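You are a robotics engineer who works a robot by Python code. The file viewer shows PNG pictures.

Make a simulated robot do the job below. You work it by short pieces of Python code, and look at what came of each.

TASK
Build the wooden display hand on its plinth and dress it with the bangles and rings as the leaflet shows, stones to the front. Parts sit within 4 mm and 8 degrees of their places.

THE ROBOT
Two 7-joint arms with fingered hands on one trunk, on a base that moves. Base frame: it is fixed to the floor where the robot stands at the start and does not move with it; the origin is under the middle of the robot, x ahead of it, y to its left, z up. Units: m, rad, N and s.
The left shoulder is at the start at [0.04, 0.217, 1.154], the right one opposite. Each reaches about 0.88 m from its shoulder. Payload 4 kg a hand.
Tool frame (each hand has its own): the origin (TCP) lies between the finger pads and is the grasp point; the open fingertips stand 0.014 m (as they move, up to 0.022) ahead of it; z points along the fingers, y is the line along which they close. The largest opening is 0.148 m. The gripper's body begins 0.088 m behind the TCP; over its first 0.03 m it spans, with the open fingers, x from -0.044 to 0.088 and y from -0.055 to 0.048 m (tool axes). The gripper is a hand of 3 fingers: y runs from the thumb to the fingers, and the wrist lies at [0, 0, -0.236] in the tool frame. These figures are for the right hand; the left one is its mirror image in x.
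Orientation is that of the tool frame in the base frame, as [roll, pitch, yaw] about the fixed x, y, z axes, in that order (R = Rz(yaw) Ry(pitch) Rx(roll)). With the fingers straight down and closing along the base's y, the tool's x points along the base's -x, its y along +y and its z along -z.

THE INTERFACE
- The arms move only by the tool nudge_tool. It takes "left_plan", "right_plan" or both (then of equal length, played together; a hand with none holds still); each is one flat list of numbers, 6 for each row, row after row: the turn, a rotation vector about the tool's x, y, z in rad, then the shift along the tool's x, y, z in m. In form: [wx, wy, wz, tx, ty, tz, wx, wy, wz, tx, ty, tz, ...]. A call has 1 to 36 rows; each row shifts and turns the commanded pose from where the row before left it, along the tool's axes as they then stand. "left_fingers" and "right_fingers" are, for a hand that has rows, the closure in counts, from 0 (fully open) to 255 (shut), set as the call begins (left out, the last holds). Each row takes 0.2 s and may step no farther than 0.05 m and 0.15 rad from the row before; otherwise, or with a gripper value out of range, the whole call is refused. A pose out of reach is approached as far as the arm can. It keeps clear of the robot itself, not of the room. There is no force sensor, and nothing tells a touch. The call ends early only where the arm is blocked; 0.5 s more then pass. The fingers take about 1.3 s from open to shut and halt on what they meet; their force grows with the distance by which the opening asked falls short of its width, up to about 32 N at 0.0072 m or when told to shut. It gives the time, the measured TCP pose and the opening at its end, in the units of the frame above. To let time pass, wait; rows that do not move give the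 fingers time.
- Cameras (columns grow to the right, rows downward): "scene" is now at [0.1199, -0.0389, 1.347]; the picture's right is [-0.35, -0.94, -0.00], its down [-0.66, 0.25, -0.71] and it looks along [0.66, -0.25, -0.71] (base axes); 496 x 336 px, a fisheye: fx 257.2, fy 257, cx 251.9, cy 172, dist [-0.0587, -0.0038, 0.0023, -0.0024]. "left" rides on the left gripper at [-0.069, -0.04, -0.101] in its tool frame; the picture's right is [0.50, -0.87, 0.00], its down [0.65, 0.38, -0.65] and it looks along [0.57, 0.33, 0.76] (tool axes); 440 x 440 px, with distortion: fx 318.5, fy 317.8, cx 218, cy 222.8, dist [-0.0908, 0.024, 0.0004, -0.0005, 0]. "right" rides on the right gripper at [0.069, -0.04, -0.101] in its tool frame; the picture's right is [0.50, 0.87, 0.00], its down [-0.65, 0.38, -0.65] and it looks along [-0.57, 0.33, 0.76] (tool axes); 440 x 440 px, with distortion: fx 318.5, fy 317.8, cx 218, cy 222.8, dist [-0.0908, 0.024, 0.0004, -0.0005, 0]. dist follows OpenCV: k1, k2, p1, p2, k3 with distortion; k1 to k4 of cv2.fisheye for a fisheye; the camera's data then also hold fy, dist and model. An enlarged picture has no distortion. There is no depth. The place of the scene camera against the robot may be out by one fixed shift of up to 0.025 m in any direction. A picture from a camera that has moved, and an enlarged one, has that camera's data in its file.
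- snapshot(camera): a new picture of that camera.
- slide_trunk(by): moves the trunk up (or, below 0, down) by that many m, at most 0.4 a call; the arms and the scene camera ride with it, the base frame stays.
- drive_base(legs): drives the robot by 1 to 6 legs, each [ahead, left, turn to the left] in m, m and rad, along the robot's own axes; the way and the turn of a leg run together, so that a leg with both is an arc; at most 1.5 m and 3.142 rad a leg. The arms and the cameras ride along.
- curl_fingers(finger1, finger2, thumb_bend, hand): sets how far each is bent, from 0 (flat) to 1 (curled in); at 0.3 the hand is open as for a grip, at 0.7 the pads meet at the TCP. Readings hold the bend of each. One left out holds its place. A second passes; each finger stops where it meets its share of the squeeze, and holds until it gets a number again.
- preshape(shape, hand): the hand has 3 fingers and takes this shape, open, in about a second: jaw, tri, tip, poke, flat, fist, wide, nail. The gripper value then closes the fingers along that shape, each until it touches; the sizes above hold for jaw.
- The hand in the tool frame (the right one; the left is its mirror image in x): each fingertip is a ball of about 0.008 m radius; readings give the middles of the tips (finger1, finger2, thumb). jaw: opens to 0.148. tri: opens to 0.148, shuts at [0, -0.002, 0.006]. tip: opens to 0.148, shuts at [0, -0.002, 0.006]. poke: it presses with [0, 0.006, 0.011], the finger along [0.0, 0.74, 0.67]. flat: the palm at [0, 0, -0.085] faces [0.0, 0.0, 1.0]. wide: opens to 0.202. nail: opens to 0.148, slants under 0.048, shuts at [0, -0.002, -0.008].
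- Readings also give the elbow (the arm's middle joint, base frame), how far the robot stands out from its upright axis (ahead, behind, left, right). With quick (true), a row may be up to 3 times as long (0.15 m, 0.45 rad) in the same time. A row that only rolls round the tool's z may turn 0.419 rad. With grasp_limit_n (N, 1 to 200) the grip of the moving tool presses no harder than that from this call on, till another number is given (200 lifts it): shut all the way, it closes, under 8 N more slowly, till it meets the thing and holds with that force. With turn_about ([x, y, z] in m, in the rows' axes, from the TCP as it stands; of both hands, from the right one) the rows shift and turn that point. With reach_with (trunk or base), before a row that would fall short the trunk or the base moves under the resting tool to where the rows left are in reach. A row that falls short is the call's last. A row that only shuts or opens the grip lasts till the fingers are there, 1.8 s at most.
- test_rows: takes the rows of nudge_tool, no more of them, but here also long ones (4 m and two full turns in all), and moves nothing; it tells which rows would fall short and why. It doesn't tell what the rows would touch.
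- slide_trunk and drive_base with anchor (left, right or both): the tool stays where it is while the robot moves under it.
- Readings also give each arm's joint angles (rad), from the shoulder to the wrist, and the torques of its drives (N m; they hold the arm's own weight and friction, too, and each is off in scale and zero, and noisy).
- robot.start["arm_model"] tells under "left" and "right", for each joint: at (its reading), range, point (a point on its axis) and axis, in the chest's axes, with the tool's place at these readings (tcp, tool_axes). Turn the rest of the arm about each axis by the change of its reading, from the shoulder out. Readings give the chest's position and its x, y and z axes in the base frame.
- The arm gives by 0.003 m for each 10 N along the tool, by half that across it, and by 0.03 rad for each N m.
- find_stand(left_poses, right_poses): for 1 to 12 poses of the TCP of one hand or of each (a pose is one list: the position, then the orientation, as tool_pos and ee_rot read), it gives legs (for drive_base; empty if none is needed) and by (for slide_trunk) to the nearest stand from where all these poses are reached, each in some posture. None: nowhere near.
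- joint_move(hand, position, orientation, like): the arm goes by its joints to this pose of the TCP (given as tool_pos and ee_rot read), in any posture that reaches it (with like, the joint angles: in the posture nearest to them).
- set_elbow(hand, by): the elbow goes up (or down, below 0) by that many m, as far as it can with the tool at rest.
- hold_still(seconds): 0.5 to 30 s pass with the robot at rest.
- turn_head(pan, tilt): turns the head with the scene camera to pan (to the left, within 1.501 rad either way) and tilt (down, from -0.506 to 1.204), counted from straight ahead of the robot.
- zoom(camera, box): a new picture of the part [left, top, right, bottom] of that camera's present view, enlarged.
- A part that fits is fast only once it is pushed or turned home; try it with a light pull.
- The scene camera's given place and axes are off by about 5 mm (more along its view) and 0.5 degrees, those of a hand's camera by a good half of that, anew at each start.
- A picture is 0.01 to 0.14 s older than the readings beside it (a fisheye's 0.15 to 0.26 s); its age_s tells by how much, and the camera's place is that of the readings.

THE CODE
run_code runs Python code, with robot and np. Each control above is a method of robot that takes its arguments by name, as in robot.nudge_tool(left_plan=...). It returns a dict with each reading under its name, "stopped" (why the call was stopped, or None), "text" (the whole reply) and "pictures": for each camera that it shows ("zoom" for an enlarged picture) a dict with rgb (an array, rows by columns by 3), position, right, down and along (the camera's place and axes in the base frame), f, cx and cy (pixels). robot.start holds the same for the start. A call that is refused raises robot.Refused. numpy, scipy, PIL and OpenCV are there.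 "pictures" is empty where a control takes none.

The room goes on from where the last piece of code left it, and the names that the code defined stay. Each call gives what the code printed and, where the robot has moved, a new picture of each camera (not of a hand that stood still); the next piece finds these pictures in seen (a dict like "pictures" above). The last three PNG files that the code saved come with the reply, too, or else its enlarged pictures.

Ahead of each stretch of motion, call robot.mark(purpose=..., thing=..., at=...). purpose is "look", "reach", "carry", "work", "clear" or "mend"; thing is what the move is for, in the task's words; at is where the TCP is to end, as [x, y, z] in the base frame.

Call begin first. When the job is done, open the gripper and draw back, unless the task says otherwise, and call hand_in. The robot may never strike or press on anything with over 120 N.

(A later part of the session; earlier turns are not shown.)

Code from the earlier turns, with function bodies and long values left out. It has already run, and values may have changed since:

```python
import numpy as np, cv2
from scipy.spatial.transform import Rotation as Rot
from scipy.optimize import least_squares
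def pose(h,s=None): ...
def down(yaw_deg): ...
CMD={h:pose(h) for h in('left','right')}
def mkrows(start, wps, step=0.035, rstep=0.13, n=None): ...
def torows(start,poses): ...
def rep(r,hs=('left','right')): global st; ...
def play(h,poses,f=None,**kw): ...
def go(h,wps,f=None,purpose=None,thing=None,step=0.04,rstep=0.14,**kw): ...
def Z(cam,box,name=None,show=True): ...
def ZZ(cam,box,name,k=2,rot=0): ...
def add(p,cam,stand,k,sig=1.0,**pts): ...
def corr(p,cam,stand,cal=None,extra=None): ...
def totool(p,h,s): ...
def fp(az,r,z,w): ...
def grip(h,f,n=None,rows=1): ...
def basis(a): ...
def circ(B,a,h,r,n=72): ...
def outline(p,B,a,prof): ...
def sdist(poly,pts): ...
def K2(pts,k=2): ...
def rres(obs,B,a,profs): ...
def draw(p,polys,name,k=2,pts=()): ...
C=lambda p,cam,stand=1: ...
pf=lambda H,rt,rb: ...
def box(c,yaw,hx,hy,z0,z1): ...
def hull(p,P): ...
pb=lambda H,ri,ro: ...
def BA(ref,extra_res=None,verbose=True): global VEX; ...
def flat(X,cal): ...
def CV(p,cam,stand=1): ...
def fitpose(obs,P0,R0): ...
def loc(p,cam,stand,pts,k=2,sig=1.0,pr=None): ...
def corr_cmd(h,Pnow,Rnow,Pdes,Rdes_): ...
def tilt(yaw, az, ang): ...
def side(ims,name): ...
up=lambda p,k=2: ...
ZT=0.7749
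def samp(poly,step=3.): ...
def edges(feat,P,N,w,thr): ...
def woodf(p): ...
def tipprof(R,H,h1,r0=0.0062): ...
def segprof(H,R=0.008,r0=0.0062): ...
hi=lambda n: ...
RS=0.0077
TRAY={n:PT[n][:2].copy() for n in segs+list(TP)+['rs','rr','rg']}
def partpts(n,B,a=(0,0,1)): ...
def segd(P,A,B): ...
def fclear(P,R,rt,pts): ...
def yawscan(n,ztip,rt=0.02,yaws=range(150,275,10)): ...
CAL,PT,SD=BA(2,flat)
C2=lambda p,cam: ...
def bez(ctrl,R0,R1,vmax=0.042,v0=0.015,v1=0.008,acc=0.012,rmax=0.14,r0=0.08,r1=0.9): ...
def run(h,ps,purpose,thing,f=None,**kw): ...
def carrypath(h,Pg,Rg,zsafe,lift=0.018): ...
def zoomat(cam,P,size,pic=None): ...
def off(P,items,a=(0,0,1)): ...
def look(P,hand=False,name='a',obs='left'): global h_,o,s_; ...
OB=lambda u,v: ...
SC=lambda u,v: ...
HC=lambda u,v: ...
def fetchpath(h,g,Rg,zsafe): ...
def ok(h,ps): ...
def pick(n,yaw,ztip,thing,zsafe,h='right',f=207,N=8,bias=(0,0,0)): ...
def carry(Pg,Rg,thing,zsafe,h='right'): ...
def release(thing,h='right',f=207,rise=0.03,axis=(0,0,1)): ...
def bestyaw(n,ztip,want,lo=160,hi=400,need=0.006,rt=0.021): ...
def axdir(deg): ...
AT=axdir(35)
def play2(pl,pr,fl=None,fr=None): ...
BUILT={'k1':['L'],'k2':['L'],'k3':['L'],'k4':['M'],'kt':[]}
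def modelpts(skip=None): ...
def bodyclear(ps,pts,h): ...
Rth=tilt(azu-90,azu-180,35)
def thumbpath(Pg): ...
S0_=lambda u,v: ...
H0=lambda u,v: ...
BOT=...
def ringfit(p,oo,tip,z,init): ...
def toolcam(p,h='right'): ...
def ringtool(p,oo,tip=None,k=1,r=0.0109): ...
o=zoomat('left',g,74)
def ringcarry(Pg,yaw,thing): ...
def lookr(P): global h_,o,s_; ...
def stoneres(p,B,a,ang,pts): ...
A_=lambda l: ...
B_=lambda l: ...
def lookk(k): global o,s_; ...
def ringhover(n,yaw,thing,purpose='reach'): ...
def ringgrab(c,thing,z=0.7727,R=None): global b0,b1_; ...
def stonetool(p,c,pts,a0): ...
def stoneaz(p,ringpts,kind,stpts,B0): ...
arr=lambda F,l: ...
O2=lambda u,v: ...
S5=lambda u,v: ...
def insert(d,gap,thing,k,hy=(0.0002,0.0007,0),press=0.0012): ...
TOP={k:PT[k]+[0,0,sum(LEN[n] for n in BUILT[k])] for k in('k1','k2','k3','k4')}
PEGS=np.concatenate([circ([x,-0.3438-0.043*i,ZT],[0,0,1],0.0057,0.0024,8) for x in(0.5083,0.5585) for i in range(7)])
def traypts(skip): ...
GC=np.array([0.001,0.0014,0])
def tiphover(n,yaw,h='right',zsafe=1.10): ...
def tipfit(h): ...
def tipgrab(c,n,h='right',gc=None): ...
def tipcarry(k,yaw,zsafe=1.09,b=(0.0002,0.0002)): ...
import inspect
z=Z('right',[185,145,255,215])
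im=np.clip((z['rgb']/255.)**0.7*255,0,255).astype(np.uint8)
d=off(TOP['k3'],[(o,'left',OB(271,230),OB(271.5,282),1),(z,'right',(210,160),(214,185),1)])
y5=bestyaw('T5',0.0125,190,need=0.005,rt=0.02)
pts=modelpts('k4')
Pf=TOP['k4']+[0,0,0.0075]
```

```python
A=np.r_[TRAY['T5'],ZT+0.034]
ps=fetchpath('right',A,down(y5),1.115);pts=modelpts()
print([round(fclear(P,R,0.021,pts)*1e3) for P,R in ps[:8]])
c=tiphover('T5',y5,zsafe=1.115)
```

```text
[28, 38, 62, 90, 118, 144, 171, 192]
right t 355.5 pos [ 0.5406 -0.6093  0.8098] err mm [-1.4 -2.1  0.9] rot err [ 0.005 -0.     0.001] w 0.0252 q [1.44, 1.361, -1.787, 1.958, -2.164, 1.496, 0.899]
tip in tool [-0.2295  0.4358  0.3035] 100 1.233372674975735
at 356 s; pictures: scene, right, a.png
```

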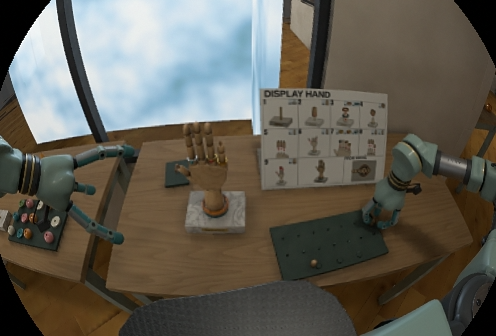

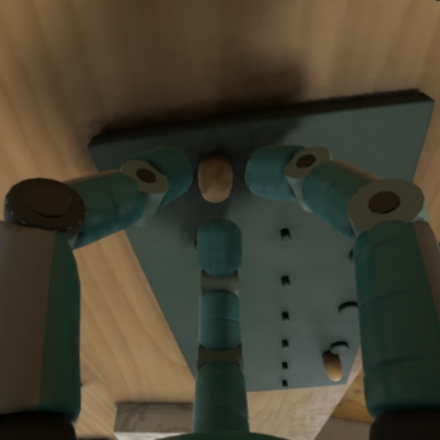

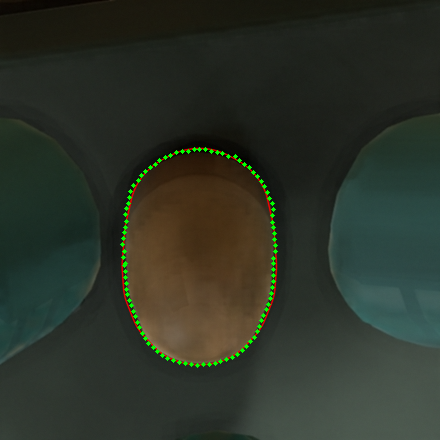

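```python
r=tipgrab(c,'T5')
```

```text
[ 0.0015  0.0004 -0.    ]
right t 356.6 pos [ 0.5418 -0.6072  0.7931] err mm [-1.7 -0.4  0.7] rot err [ 0.005 -0.     0.001] w 0.0252 q [1.4, 1.342, -1.792, 1.934, -2.168, 1.445, 0.923]
right t 357.9 pos [ 0.5417 -0.6073  0.793 ] err mm [-1.8 -0.5  0.6] rot err [ 0.005 -0.     0.001] w 0.0126 q [1.4, 1.342, -1.792, 1.934, -2.168, 1.445, 0.923]
tips [[0.0107, 0.0074, 0.0058], [-0.0128, 0.0072, 0.0053], [0.0008, -0.0126, 0.0049]]
right t 358.9 pos [ 0.543  -0.6073  0.8045] err mm [-0.5 -0.5  0.1] rot err [ 0.005 -0.     0.001] w 0.0126 q [1.422, 1.353, -1.78, 1.95, -2.168, 1.484, 0.908]
[[0.0107, 0.0074, 0.0058], [-0.0128, 0.0072, 0.0053], [0.0008, -0.0126, 0.0049]]
at 359 s; pictures: scene, right, a.png
```

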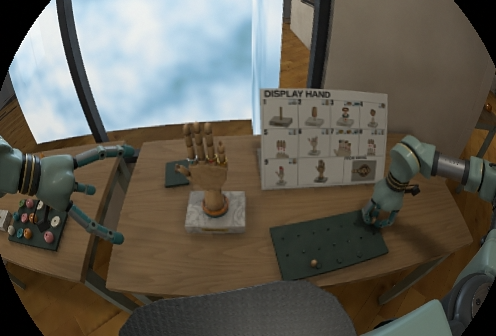

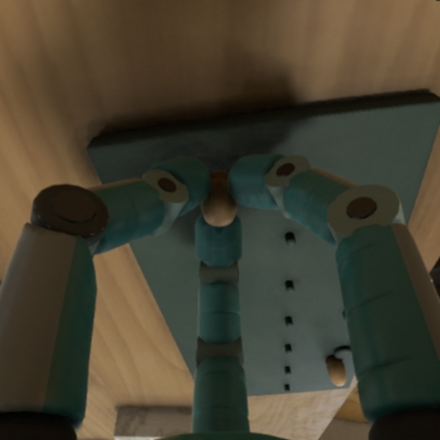

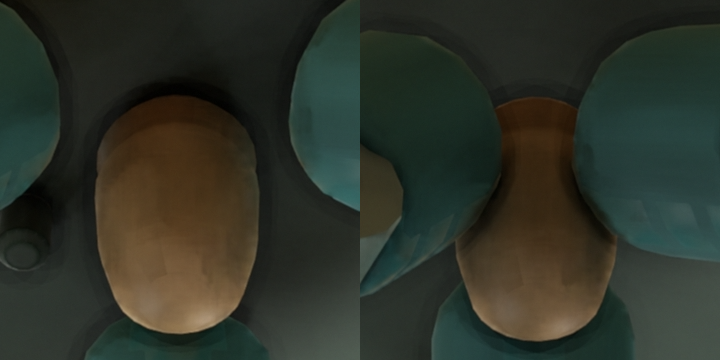

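```python
a=TOP['k4']-TOP['k3'];a[2]=0;a/=np.linalg.norm(a)
Pg=TOP['k4']+[0.0010,-0.0002,0.002+0.0175];P0,R0_=CMD['right']
ps=bez([P0,P0+[0,0,0.10],[P0[0]*.75+Pg[0]*.25,P0[1]*.75+Pg[1]*.25,1.07],Pg+a*0.10+[0,0,0.06],Pg+a*0.02+[0,0,0.04],Pg],R0_,down(171),vmax=0.04,r1=0.8)
ok('right',ps);cl=bodyclear(ps,modelpts('k4'),'right');print(cl[-8:],len(ps));print(np.round([(p-Pg)*1e3 for p,_ in ps[-6:]],1))
assert cl.min()>0
r=run('right',ps,'carry','fingertip');look(TOP['k4']+[0,0,0.005],hand=True)
```

```text
[166. 137. 110.  78.  44.  17.   4.   1.] 17
[[ -32.3 -119.4   27.3]
 [ -21.1  -83.    31.4]
 [ -10.6  -46.2   28.8]
 [  -3.6  -18.2   18.8]
 [  -0.7   -4.     6.5]
 [   0.    -0.     0. ]]
right t 363.6 pos [ 0.6677 -0.2157  1.0493] err mm [-0.4 -0.4  0.8] rot err [-0.002  0.003  0.001] w 0.0125 q [1.791, 0.295, -1.482, 1.459, -2.135, 2.169, 2.206]
at 364 s; pictures: scene, right, a.png
```

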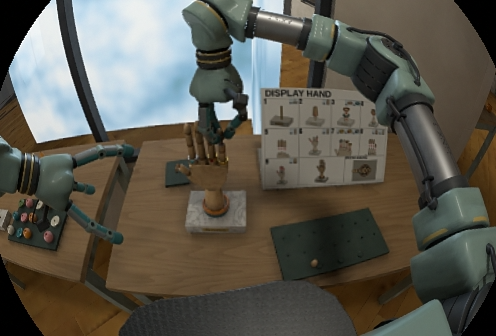

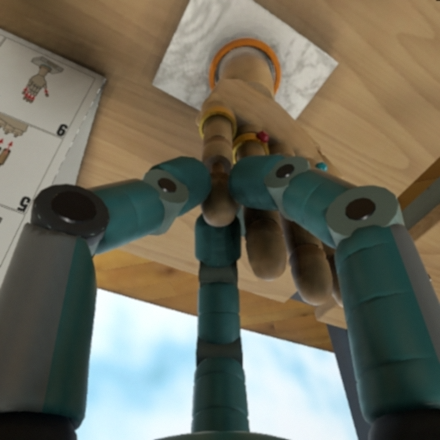

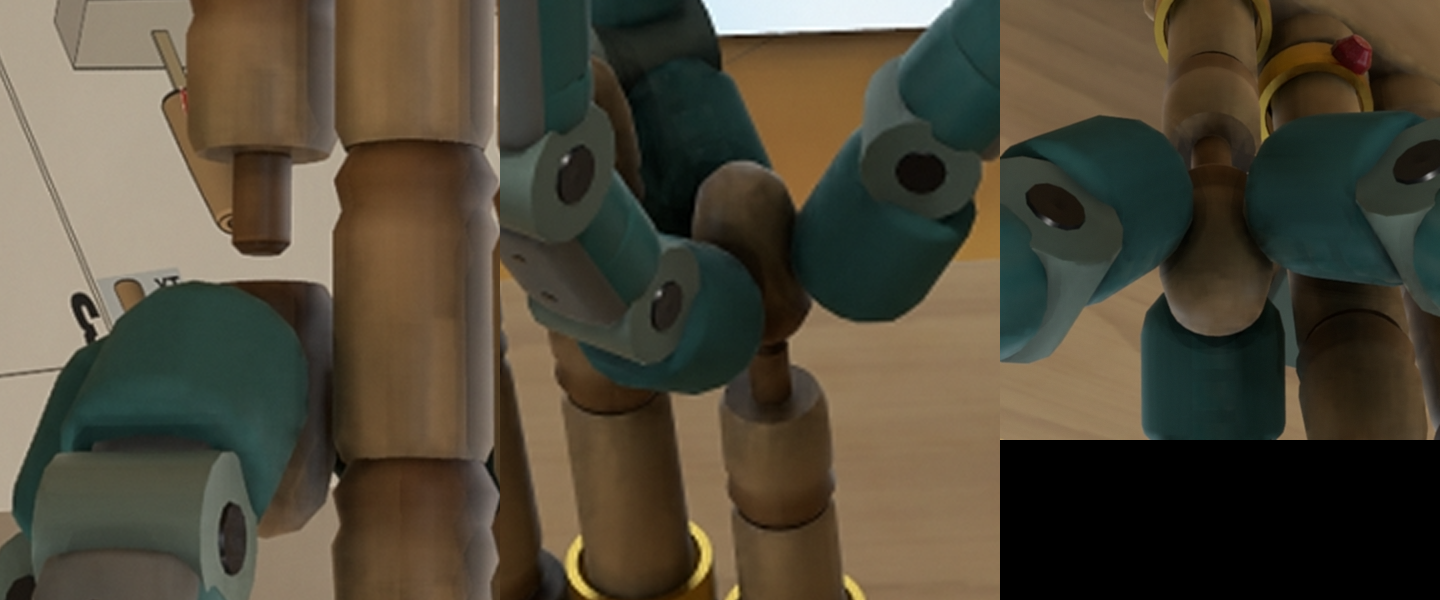

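```python
z=Z('right',[185,145,255,215]);im=np.clip((z['rgb']/255.)**0.7*255,0,255).astype(np.uint8);side([im],'b')
```

```text
at 364 s; pictures: b.png
```

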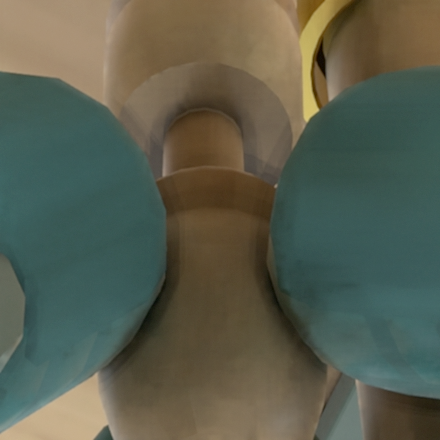

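```python
d=off(TOP['k4'],[(o,'left',OB(261.5,250),OB(260.5,283),1),(z,'right',(203.5,160),(211,185),1)])
insert(d,0.0028,'fingertip','k4',hy=(0.0001,0.0004,0),press=0.0009)
```

```text
offset mm [-0.34  0.45  0.  ] res [-0. -0.  0.]
right t 365.0 pos [ 0.6685 -0.217   1.0363] err mm [ 0.  -1.7  1.5] rot err [-0.002  0.003  0.001] w 0.0121 q [1.765, 0.302, -1.482, 1.477, -2.145, 2.15, 2.225]
[[0.0115, 0.0074, 0.0051], [-0.0128, 0.0072, 0.0053], [0.0001, -0.0139, 0.0053]]
at 365 s; pictures: scene, right, a.png
```

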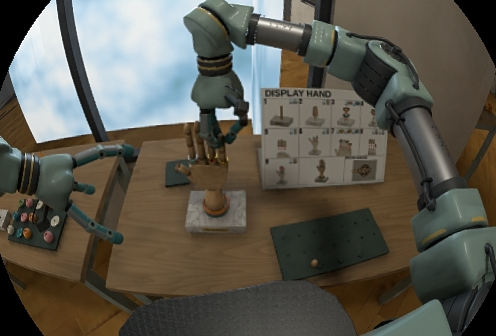

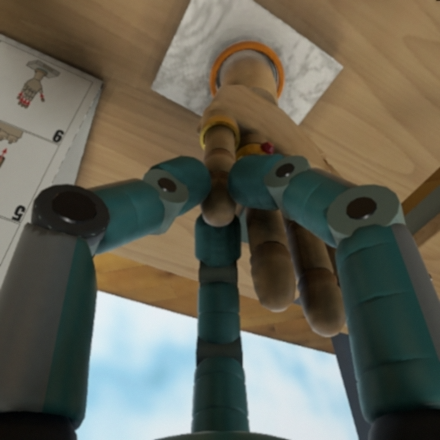

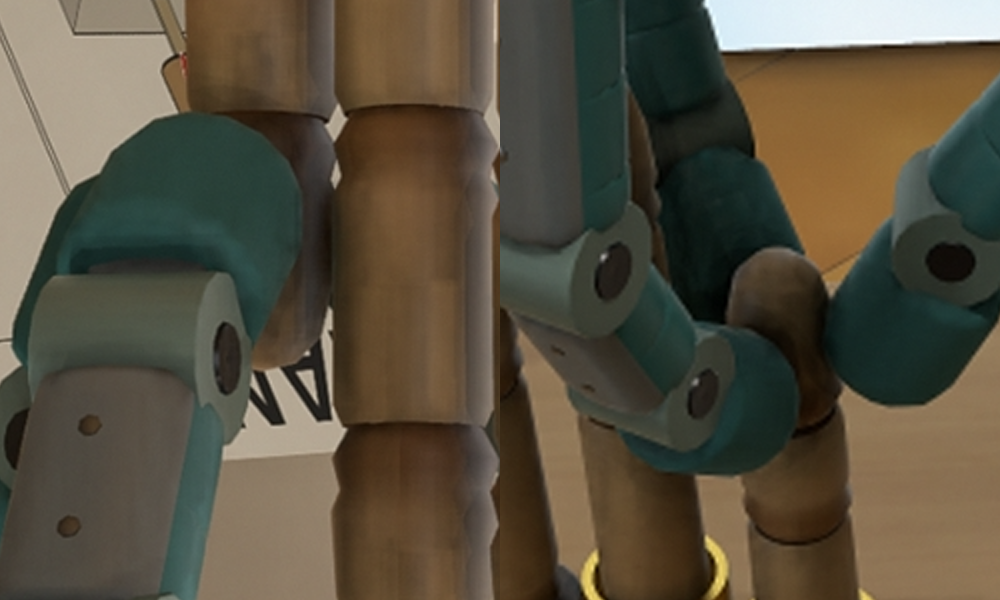

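```python
r=release('fingertip',rise=0.036);BUILT['k4'].append('T')
look(TOP['k4']+[0,0,0.008],name='b')
pts=traypts('T1')
for y in range(-130,41,10):
    c_=min(fclear(np.r_[TRAY['T1'],ZT+.018+dz],down(y),r_,pts) for dz in(0,.01) for r_ in(0.02,0.014))
    g=np.r_[TRAY['T1'],ZT+0.0175];Pl,Rl=CMD['left']
    ps=bez([Pl,[0.50,-0.12,1.04],[0.48,-0.32,1.0],g+[0,0,0.12],g+[0,0,0.03]],Rl,down(y))+[(g,down(y))]
    t=robot.test_rows(left_plan=torows(CMD['left'],ps))['text']
    print(y,round(c_*1e3,1),len(ps),t[:200].replace('\n',' '))
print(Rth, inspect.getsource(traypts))
```

```text
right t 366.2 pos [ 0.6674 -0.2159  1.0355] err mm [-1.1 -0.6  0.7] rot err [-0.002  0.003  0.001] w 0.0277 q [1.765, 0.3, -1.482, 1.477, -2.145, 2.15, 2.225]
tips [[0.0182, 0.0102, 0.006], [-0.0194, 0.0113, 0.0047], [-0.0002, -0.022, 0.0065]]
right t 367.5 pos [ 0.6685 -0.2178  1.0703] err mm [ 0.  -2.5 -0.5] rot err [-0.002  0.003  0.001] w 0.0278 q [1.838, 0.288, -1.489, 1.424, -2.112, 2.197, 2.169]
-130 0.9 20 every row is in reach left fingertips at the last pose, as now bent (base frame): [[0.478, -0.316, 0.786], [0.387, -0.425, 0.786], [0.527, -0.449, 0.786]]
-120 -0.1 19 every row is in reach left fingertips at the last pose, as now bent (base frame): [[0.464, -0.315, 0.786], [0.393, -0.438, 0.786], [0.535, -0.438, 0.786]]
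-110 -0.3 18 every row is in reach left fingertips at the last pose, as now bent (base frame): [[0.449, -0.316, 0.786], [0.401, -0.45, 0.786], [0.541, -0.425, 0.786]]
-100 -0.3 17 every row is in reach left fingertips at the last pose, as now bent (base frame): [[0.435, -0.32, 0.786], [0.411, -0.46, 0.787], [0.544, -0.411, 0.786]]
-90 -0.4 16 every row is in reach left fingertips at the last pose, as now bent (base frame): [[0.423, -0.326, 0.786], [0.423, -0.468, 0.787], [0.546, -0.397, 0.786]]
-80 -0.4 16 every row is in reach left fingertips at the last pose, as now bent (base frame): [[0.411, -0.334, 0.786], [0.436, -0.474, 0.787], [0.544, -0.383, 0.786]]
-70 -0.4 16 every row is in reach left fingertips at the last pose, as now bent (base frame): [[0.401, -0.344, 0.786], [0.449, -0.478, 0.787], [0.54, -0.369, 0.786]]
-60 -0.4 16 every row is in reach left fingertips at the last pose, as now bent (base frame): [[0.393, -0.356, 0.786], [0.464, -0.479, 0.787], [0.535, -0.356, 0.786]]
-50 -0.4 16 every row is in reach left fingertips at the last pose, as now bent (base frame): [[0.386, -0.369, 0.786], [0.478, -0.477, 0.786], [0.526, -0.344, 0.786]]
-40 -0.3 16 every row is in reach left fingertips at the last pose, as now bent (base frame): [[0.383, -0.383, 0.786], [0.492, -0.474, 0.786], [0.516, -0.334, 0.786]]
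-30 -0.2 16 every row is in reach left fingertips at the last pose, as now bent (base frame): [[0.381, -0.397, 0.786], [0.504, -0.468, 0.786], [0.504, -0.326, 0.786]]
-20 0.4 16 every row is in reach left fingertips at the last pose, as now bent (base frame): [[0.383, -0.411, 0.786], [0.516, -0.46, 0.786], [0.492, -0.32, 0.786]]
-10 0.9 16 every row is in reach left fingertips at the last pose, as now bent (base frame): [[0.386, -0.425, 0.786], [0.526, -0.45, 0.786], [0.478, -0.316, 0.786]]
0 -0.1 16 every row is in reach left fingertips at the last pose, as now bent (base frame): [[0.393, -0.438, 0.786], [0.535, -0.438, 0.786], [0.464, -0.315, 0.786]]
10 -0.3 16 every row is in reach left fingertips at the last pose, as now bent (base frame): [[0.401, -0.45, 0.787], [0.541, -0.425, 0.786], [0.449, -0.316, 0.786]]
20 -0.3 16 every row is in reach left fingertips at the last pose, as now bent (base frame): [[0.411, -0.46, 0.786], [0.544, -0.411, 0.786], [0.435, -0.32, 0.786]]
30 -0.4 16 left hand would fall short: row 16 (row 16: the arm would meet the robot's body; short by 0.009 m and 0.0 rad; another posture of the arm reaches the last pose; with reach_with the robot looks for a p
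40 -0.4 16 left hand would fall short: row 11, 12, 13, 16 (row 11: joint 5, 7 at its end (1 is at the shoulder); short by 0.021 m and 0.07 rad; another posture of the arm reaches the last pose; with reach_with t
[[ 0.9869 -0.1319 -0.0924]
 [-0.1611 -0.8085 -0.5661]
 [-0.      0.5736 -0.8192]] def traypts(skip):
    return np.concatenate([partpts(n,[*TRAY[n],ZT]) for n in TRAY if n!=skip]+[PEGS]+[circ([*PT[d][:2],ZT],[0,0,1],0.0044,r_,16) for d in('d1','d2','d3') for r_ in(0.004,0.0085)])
at 367 s; pictures: scene, right, b.png
```

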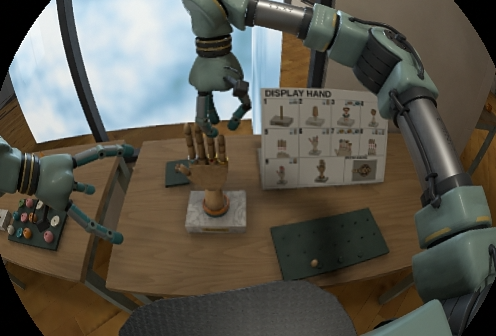

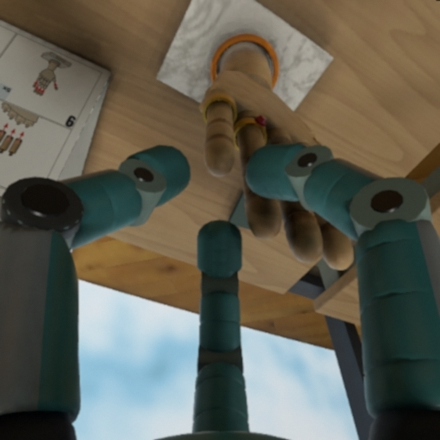

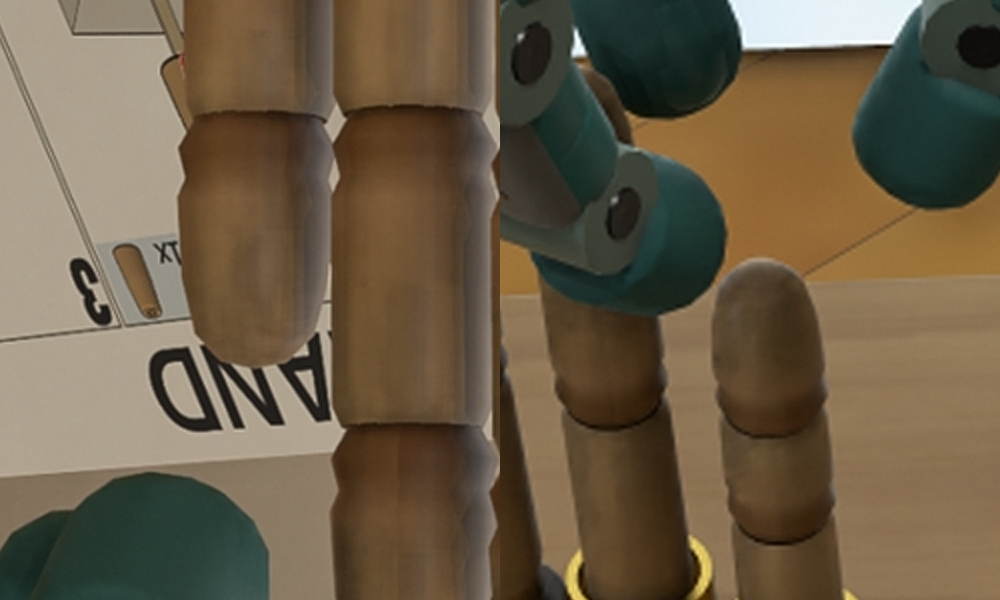

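```python
print({d:np.round(PT[d][:2]-TRAY['T1'],4) for d in('d1','d2','d3')})
dd=np.linalg.norm(PEGS[:,:2]-TRAY['T1'],axis=1);print(np.round(PEGS[dd<0.05][::6]-np.r_[TRAY['T1'],ZT],4))
p=zoomat('scene',np.r_[TRAY['T1'],ZT+0.01],70);side([up(p)],'a')
```

```text
{'d1': array([-0.0037, -0.0165]), 'd2': array([-0.0033, -0.0763]), 'd3': array([-0.0031, -0.1365])}
[[0.0473 0.0094 0.0057]
 [0.0449 0.007  0.0057]]
at 367 s; pictures: a.png
```

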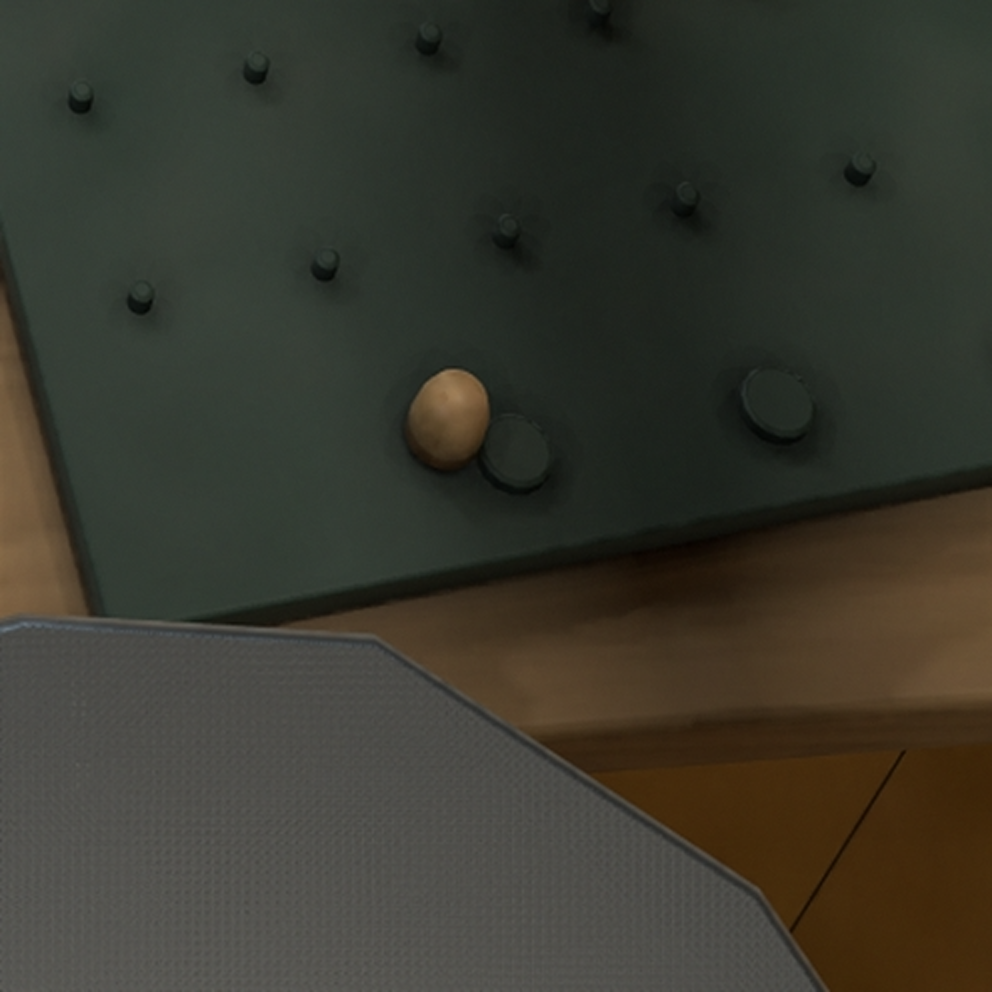

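```python
print(GC)
Pr,Rr=CMD['right'];Pl,Rl=CMD['left'];yl=-12
g=np.r_[TRAY['T1'],ZT+0.034]
pr=bez([Pr,Pr+a*0.06+[0,0,0.025],[0.62,-0.45,1.10],[0.53,-0.62,1.02]],Rr,down(190),v0=0.012,r0=0.3)
pl=bez([Pl,[0.50,-0.12,1.04],[0.48,-0.32,1.0],g+[0,0,0.11],g+[0,0,0.025]],Rl,down(yl),v0=0.012,v1=0.02)+[(g+[0,0,0.01],down(yl)),(g,down(yl))]
pts=modelpts();print([round(fclear(P,R,0.021,pts)*1e3) for P,R in pr[:6]],bodyclear(pl,pts,'left'),len(pl),len(pr))
print(np.round([np.linalg.norm(p[0]-q[0]) for p,q in zip(pl,pr+[pr[-1]]*20)],2))
robot.mark(purpose='reach',thing='fingertip',at=[float(x) for x in g])
r=play2(pl,pr,fl=211)
c=tipfit('left')
```

```text
[0.001  0.0014 0.    ]
[10, 29, 54, 88, 123, 155] [162. 153. 141. 135. 133. 133. 136. 140. 147. 162. 177. 188. 194. 196. 196. 196.] 16 14
[0.25 0.25 0.25 0.25 0.25 0.25 0.25 0.25 0.25 0.25 0.26 0.27 0.29 0.3  0.31 0.31]
left t 371.9 pos [ 0.4629 -0.3966  0.8071] err mm [-0.5 -0.4 -1.8] rot err [-0.002  0.006 -0.004] w 0.025 q [1.25, -0.367, -1.649, 1.457, -2.487, 1.911, 2.531]
right t 371.9 pos [ 0.5309 -0.6215  1.0209] err mm [ 0.9 -1.5  0.9] rot err [0.    0.001 0.   ] w 0.0278 q [2.005, 1.41, -1.719, 1.991, -2.206, 2.253, 1.229]
tip in tool [ 3.7278 -0.5375  0.3738] 61 1.3807989029396563
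at 372 s; pictures: scene, right, left, a.png
```

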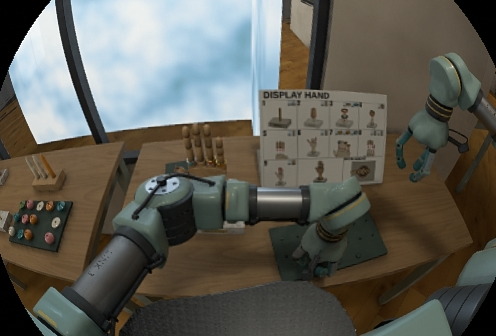

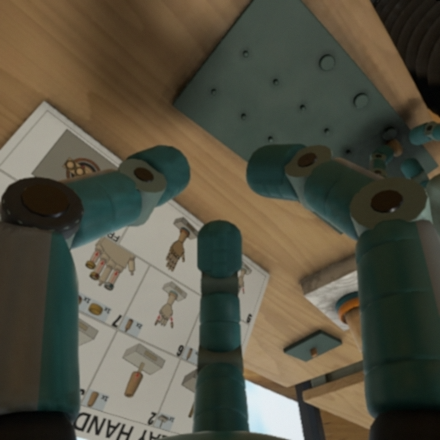

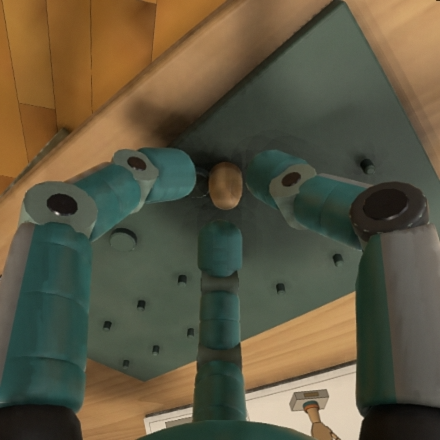

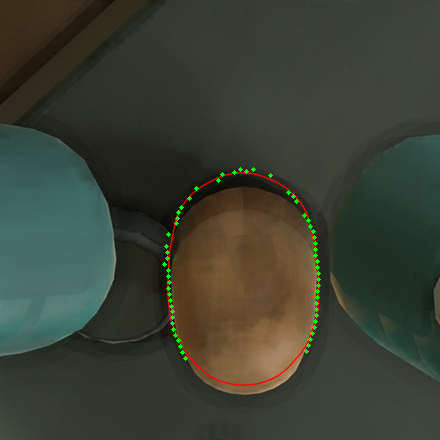

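```python
p=Z('left',[170,120,270,220]);q=toolcam(p,'left')
e=np.array([(244,187),(200,200),(290,202),(178,228),(309,228),(169,270),(318,280),(171,310),(316,320),(180,345),(308,350),(200,376),(244,394),(288,379)],float)
for zt in (0.034,0.033):
    pr_=lambda x:tipprof(RS+x[2],0.0265+x[2],0.014)
    s=least_squares(lambda x:np.r_[sdist(outline(q,[x[0],x[1],zt],[0,0,-1],pr_(x)),e),x[2]/0.0002],np.array([0.004,0,0]),x_scale=1e-3);print(zt,s.x*1e3,np.round(s.fun,1))
    if zt==0.034:c=np.r_[s.x[:2],0]
print(robot.hold_still.__doc__ if 0 else r['left_fingertips'])
draw(q,[outline(q,[c[0],c[1],0.034],[0,0,-1],pr_(s.x))],'a',k=1,pts=e)
```

```text
0.034 [5.0833 0.0433 0.304 ] [-3.   0.2  0.5  0.8  1.4  2.1  0.9 -0.6 -1.6 -1.3 -0.6 -0.4 -0.9  0.7  1.5]
0.033 [ 4.5009 -0.2662  0.2285] [-3.7  0.2  0.5  0.9  1.5  2.2  1.  -0.6 -1.5 -1.4 -0.6 -0.6 -1.2  0.4  1.1]
[[-0.0179, 0.0102, 0.0053], [0.0182, 0.0117, 0.0065], [0.0002, -0.0206, 0.0065]]
at 372 s; pictures: a.png
```

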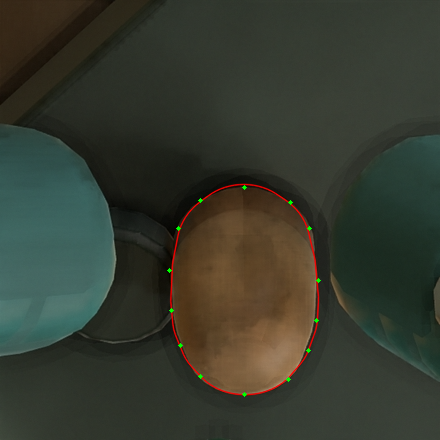

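```python
c=np.array([0.0044,0.0002,0]);dv=CMD['left'][1]@c;g=np.r_[(CMD['left'][0]+dv)[:2],ZT+0.012+0.0055+0.0006]
r=go('left',[(g+[0,0,0.010],None,0.008),(g+[0,0,0.004],None,0.0065),(g,None,0.004)],purpose='reach',thing='fingertip')
b0=Z('left',[160,120,280,260]);b1=zoomat('scene',g,50);side([b0['rgb'],b1['rgb']],'a')
```

```text
left t 372.9 pos [ 0.4686 -0.3989  0.793 ] err mm [ 0.9 -1.6  0. ] rot err [-0.002  0.006 -0.004] w 0.025 q [1.222, -0.368, -1.667, 1.419, -2.496, 1.88, 2.517]
at 373 s; pictures: scene, left, a.png
```

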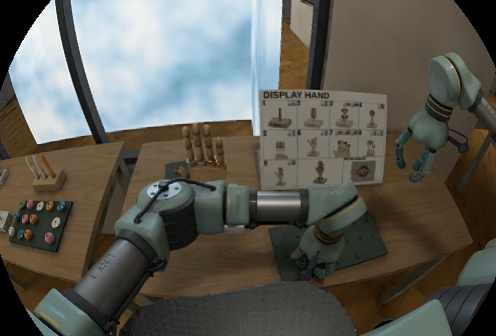

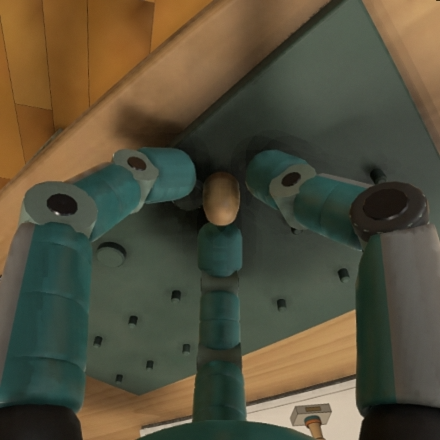

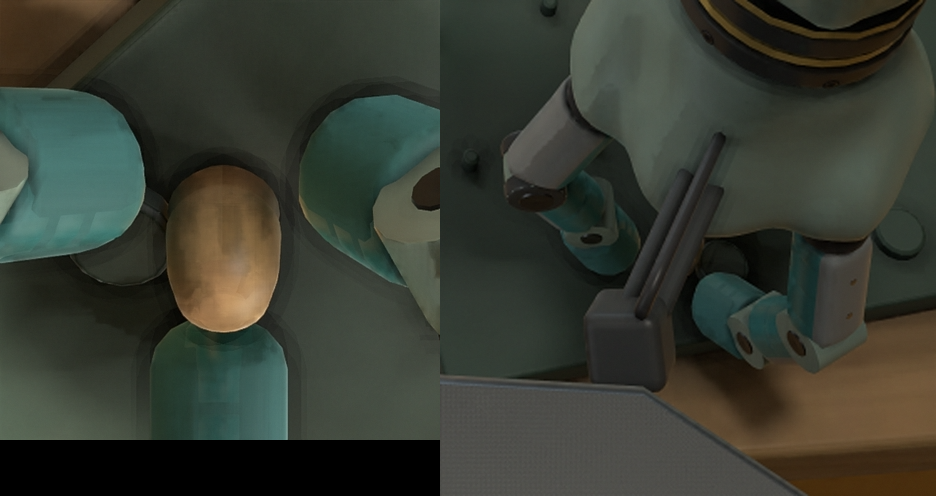

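```python
robot.mark(purpose='reach',thing='fingertip',at=[float(x) for x in g])
grip('left',255,7);del TRAY['T1']
r=go('left',[(g+[0,0,0.014],None,0.007)],purpose='carry',thing='fingertip');print(r['left_fingertips'])
b1=Z('left',[160,120,280,260]);side([b0['rgb'],b1['rgb']],'a')
PTH=PT['kt']+AT*0.030;Pg=PTH+AT*(0.003+0.0175);pts=modelpts('kt')
def tpath(Pg,Rt):
    P0,R0=CMD['left'];B=Pg+AT*0.025
    return bez([P0,P0+[-0.005,0,0.11],[0.52,-0.18,0.99],[0.55,-0.02,1.04],B+AT*0.08,B],R0,Rt,v1=0.018,r0=0.1,r1=0.85)+[(Pg+AT*0.012,Rt),(Pg+AT*0.004,Rt),(Pg,Rt)]
for roll in (0,10,20,30,40):
    Rt=Rth@Rot.from_euler('z',roll,degrees=True).as_matrix();ps=tpath(Pg,Rt);fin=(PTH+AT*0.0065,Rt)
    t=robot.test_rows(left_plan=torows(CMD['left'],ps+[fin]))['text']
    print(roll,len(ps),bodyclear(ps+[fin],pts,'left')[-9:],round(fclear(*fin,0.02,pts)*1e3),t[:120].replace('\n',' '))
```

```text
left t 374.2 pos [ 0.4686 -0.3986  0.7928] err mm [ 0.9 -1.3 -0.2] rot err [-0.002  0.006 -0.002] w 0.0116 q [1.222, -0.368, -1.667, 1.419, -2.496, 1.88, 2.517]
tips [[-0.0123, 0.0063, 0.0064], [0.0121, 0.0071, 0.0052], [0.0006, -0.0122, 0.0061]]
left t 375.2 pos [ 0.4678 -0.3974  0.8072] err mm [ 0.1 -0.1  0.2] rot err [-0.002  0.006 -0.002] w 0.0115 q [1.25, -0.37, -1.649, 1.44, -2.482, 1.902, 2.52]
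[[-0.0121, 0.0069, 0.0056], [0.0121, 0.0071, 0.0052], [0.0006, -0.0122, 0.0061]]
0 19 [50. 59. 60. 48. 36. 27. 22. 19. 11.] 12 every row is in reach left fingertips at the last pose, as now bent (base frame): [[0.671, -0.114, 0.967], [0.695, -0.11
10 19 [50. 57. 58. 48. 36. 27. 22. 19. 11.] 10 every row is in reach left fingertips at the last pose, as now bent (base frame): [[0.671, -0.112, 0.966], [0.694, -0.11
20 19 [51. 56. 55. 46. 36. 27. 22. 19. 11.] 9 every row is in reach left fingertips at the last pose, as now bent (base frame): [[0.671, -0.11, 0.965], [0.692, -0.119
30 19 [54. 56. 53. 43. 34. 27. 22. 19. 11.] 7 every row is in reach left fingertips at the last pose, as now bent (base frame): [[0.671, -0.108, 0.963], [0.69, -0.12,
40 19 [59. 57. 52. 41. 32. 24. 20. 18. 10.] 6 every row is in reach left fingertips at the last pose, as now bent (base frame): [[0.671, -0.106, 0.962], [0.687, -0.12
at 375 s; pictures: scene, left, a.png
```

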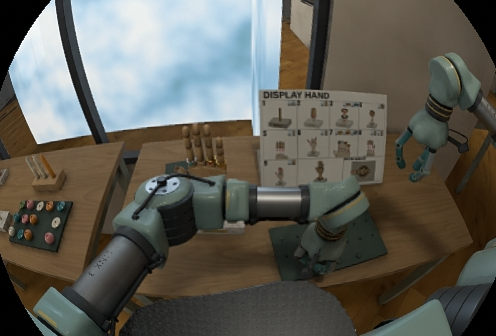

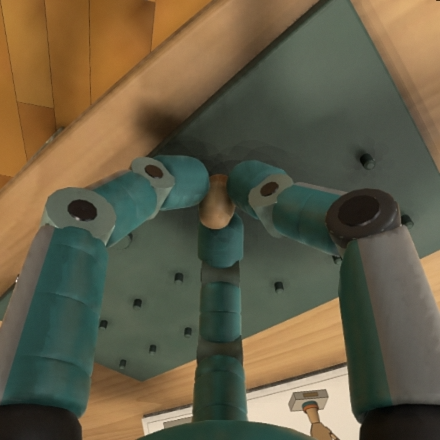

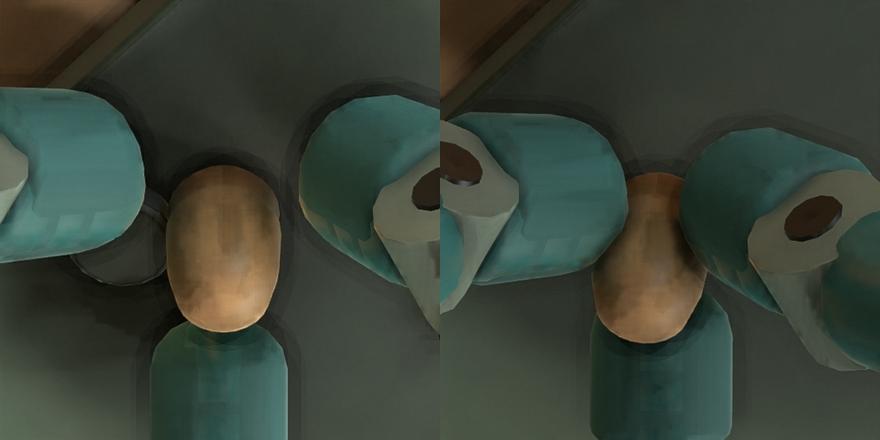

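```python
Rt=Rth@Rot.from_euler('z',25,degrees=True).as_matrix();ps=tpath(Pg,Rt);print(bodyclear(ps,pts,'left'))
ok('left',ps);r=run('left',ps,'carry','fingertip')
S0_=zoomat('scene',PTH+AT*0.004,44);H0=Z('left',[185,140,255,210])
side([up(S0_)[146:846,146:846],cv2.resize(H0['rgb'],None,fx=1.5,fy=1.5,interpolation=cv2.INTER_CUBIC)],'a')
```

```text
[193. 186. 167. 144. 125. 105.  90.  80.  72.  65.  59.  52.  56.  54.  44.  36.  27.  22.  19.]
left t 379.5 pos [ 0.6855 -0.0999  0.9803] err mm [-0.3 -1.3 -0.8] rot err [ 0.002  0.001 -0.003] w 0.0111 q [1.381, 0.527, -1.173, 1.414, -1.848, 1.768, 1.243]
at 379 s; pictures: scene, left, a.png
```

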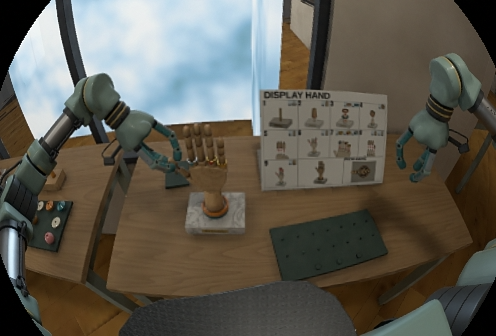

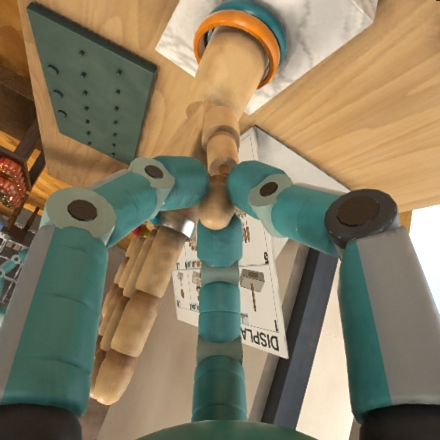

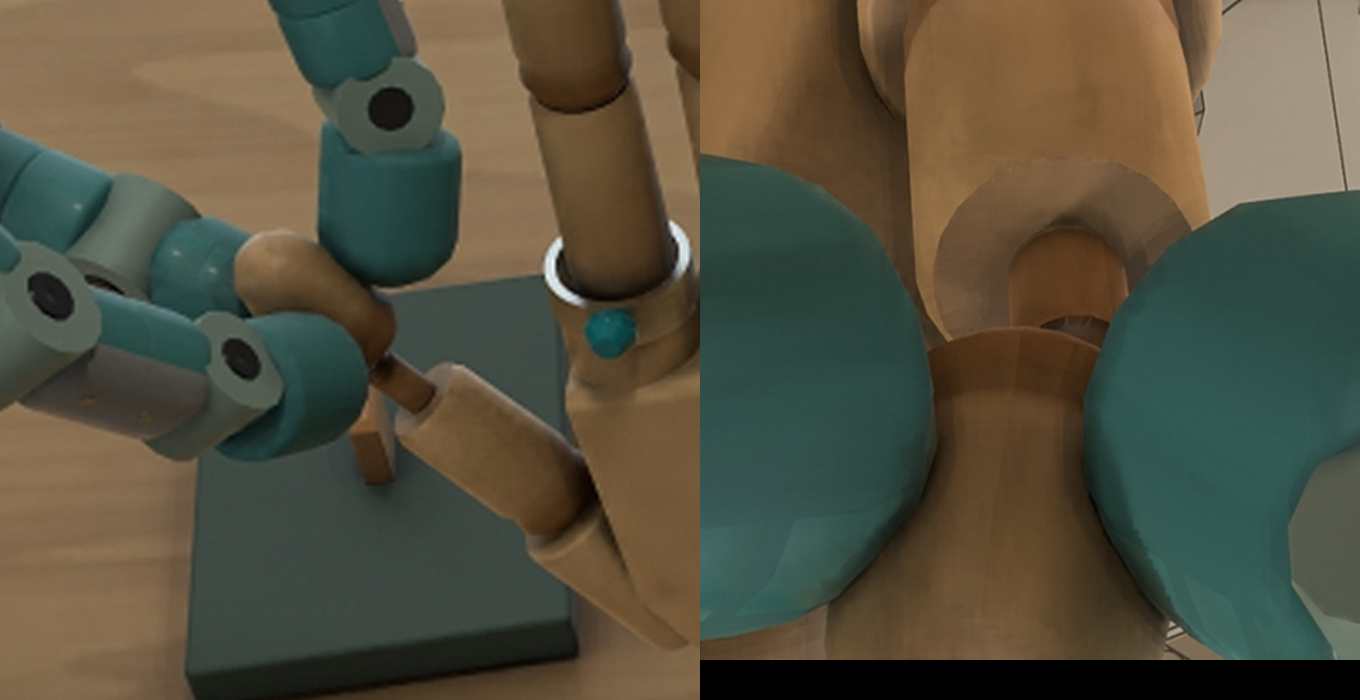

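```python
print(BOT,RS)
S1=zoomat('scene',PTH+AT*0.002,36)
im=cv2.resize(S1['rgb'],None,fx=4,fy=4,interpolation=cv2.INTER_CUBIC)[492:1492,492:1492];im=np.clip((im/255.)**0.7*255,0,255).astype(np.uint8);side([im],'a');print(S1['rgb'].shape)
```

```text
{'b': [(0, 0.006), (0.0033, 0.0077), (0.02, 0.0077)], 'b0': [(0, 0.006), (0.0033, 0.0077)], 'k': [(-0.0108, 0.0103)], 'p': [(-0.01, 0.0028), (-0.0012, 0.0028), (0, 0.0016)]} 0.0077
(496, 496, 3)
at 379 s; pictures: a.png
```

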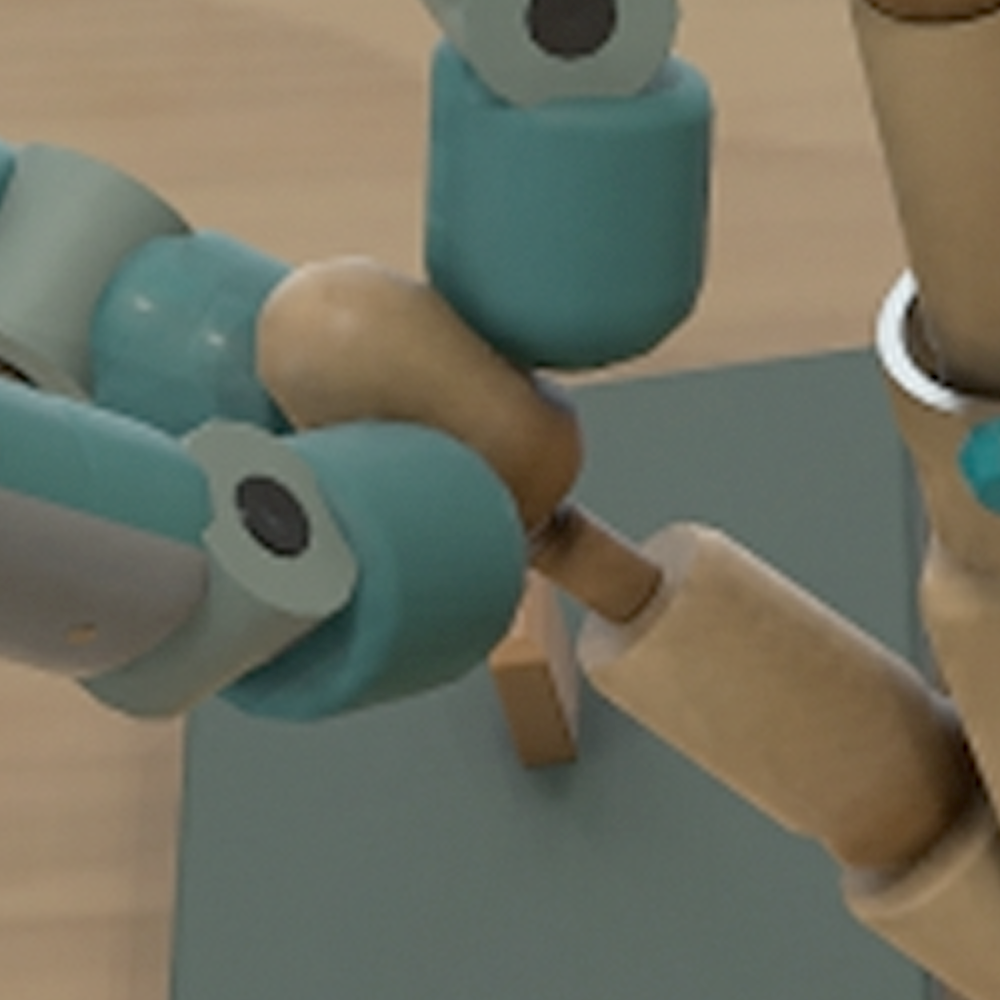

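```python
cS=lambda L:(np.array(L,float)+492+0.5)/4-0.5
cH=lambda L:(np.array(L,float)-[700,0]+0.5)/1.5-0.5
qS=C2(S1,'scene');qH=C2(H0,'left')
PR={'seg':[(-0.030,0.0077),(-0.0112,0.0077),(-0.010,0.0066)],'face':[(-0.010,0.0066)],'peg':[(-0.010,0.0028),(-0.001,0.0028)],'ch':[(-0.001,0.0028)],'pb':[(-0.010,0.0028)],
    'tip':tipprof(RS+0.0002,0.0265,0.014)}
segobs=[(qS,'seg',cS([(720,534),(800,592),(900,668),(600,690),(700,768),(780,824)])),(qS,'peg',cS([(590,518),(640,553),(550,578),(600,610)])),(qS,'pb',cS([(660,585),(645,608),(628,623)])),
 (qH,'face',cH([(934,270),(950,215),(1000,170),(1060,157),(1120,167),(1170,200)])),(qH,'peg',cH([(1009,280),(1009,320),(1127,275),(1066,226),(1030,238),(1105,238)])),(qH,'ch',cH([(1040,326),(1075,315),(1108,322)]))]
tipobs=[(qS,'tip',cS([(258,345),(270,300),(300,270),(345,256),(385,268),(430,295),(480,335),(560,385),(578,420),(581,455),(568,495),(548,520),(530,536),(270,388),(295,425)])),
 (qH,'tip',cH([(935,348),(970,332),(1015,326),(1060,332),(1098,347),(826,640),(1166,640)]))]
ex,ey=Rt[:,0],Rt[:,1]
def fitB(obs,B0):
    ax=lambda x:(AT+ex*x[3]+ey*x[4])/np.linalg.norm(AT+ex*x[3]+ey*x[4])
    s=least_squares(lambda x:np.r_[rres(obs,B0+x[:3],ax(x),PR),x[3:]/0.02],np.zeros(5),x_scale=[1e-3]*3+[0.02]*2,loss='soft_l1',f_scale=1.)
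    print(np.round(s.x[:3]*1e3,2),np.round(np.degrees(s.x[3:]),1),np.round(s.fun,1));return B0+s.x[:3],ax(s.x)
Bp,ap=fitB(segobs,PTH);Bt,at_=fitB(tipobs,PTH+AT*0.003)
d=Bt-Bp;print('offset in tool axes mm',np.round(Rt.T@d*1e3,2))
side([draw(q,[outline(q,Bp,ap,PR[k]) for k in('seg','peg','face')]+[outline(q,Bt,at_,PR['tip'])],None,k=2)[:880,:880] for q in (qS,qH)],'a')
```

```text
[ 2.59  1.41 -2.12] [ 0.4 -2.7] [-0.4  0.1  0.9 -0.   0.9  1.7 -0.9 -0.5  0.7 -0.3  0.3  0.4  0.6  0.5  1.2  1.1 -1.  -1.   1.1  0.2  2.2  5.4 -2.  -2.2  0.4 -0.5  0.   1.3  0.4 -2.3]
[ 0.89 -0.46 -0.66] [0.4 4. ] [-1.  -1.9 -0.8  0.8 -0.6 -2.4 -2.9  1.4 -0.1 -2.4 -1.7 -1.7 -1.8 -1.1 -1.6  0.4 -0.1 -0.6 -0.2  1.1 -0.9 -6.6  0.3  3.5]
offset in tool axes mm [-0.16  2.92 -2.98]
at 379 s; pictures: a.png
```

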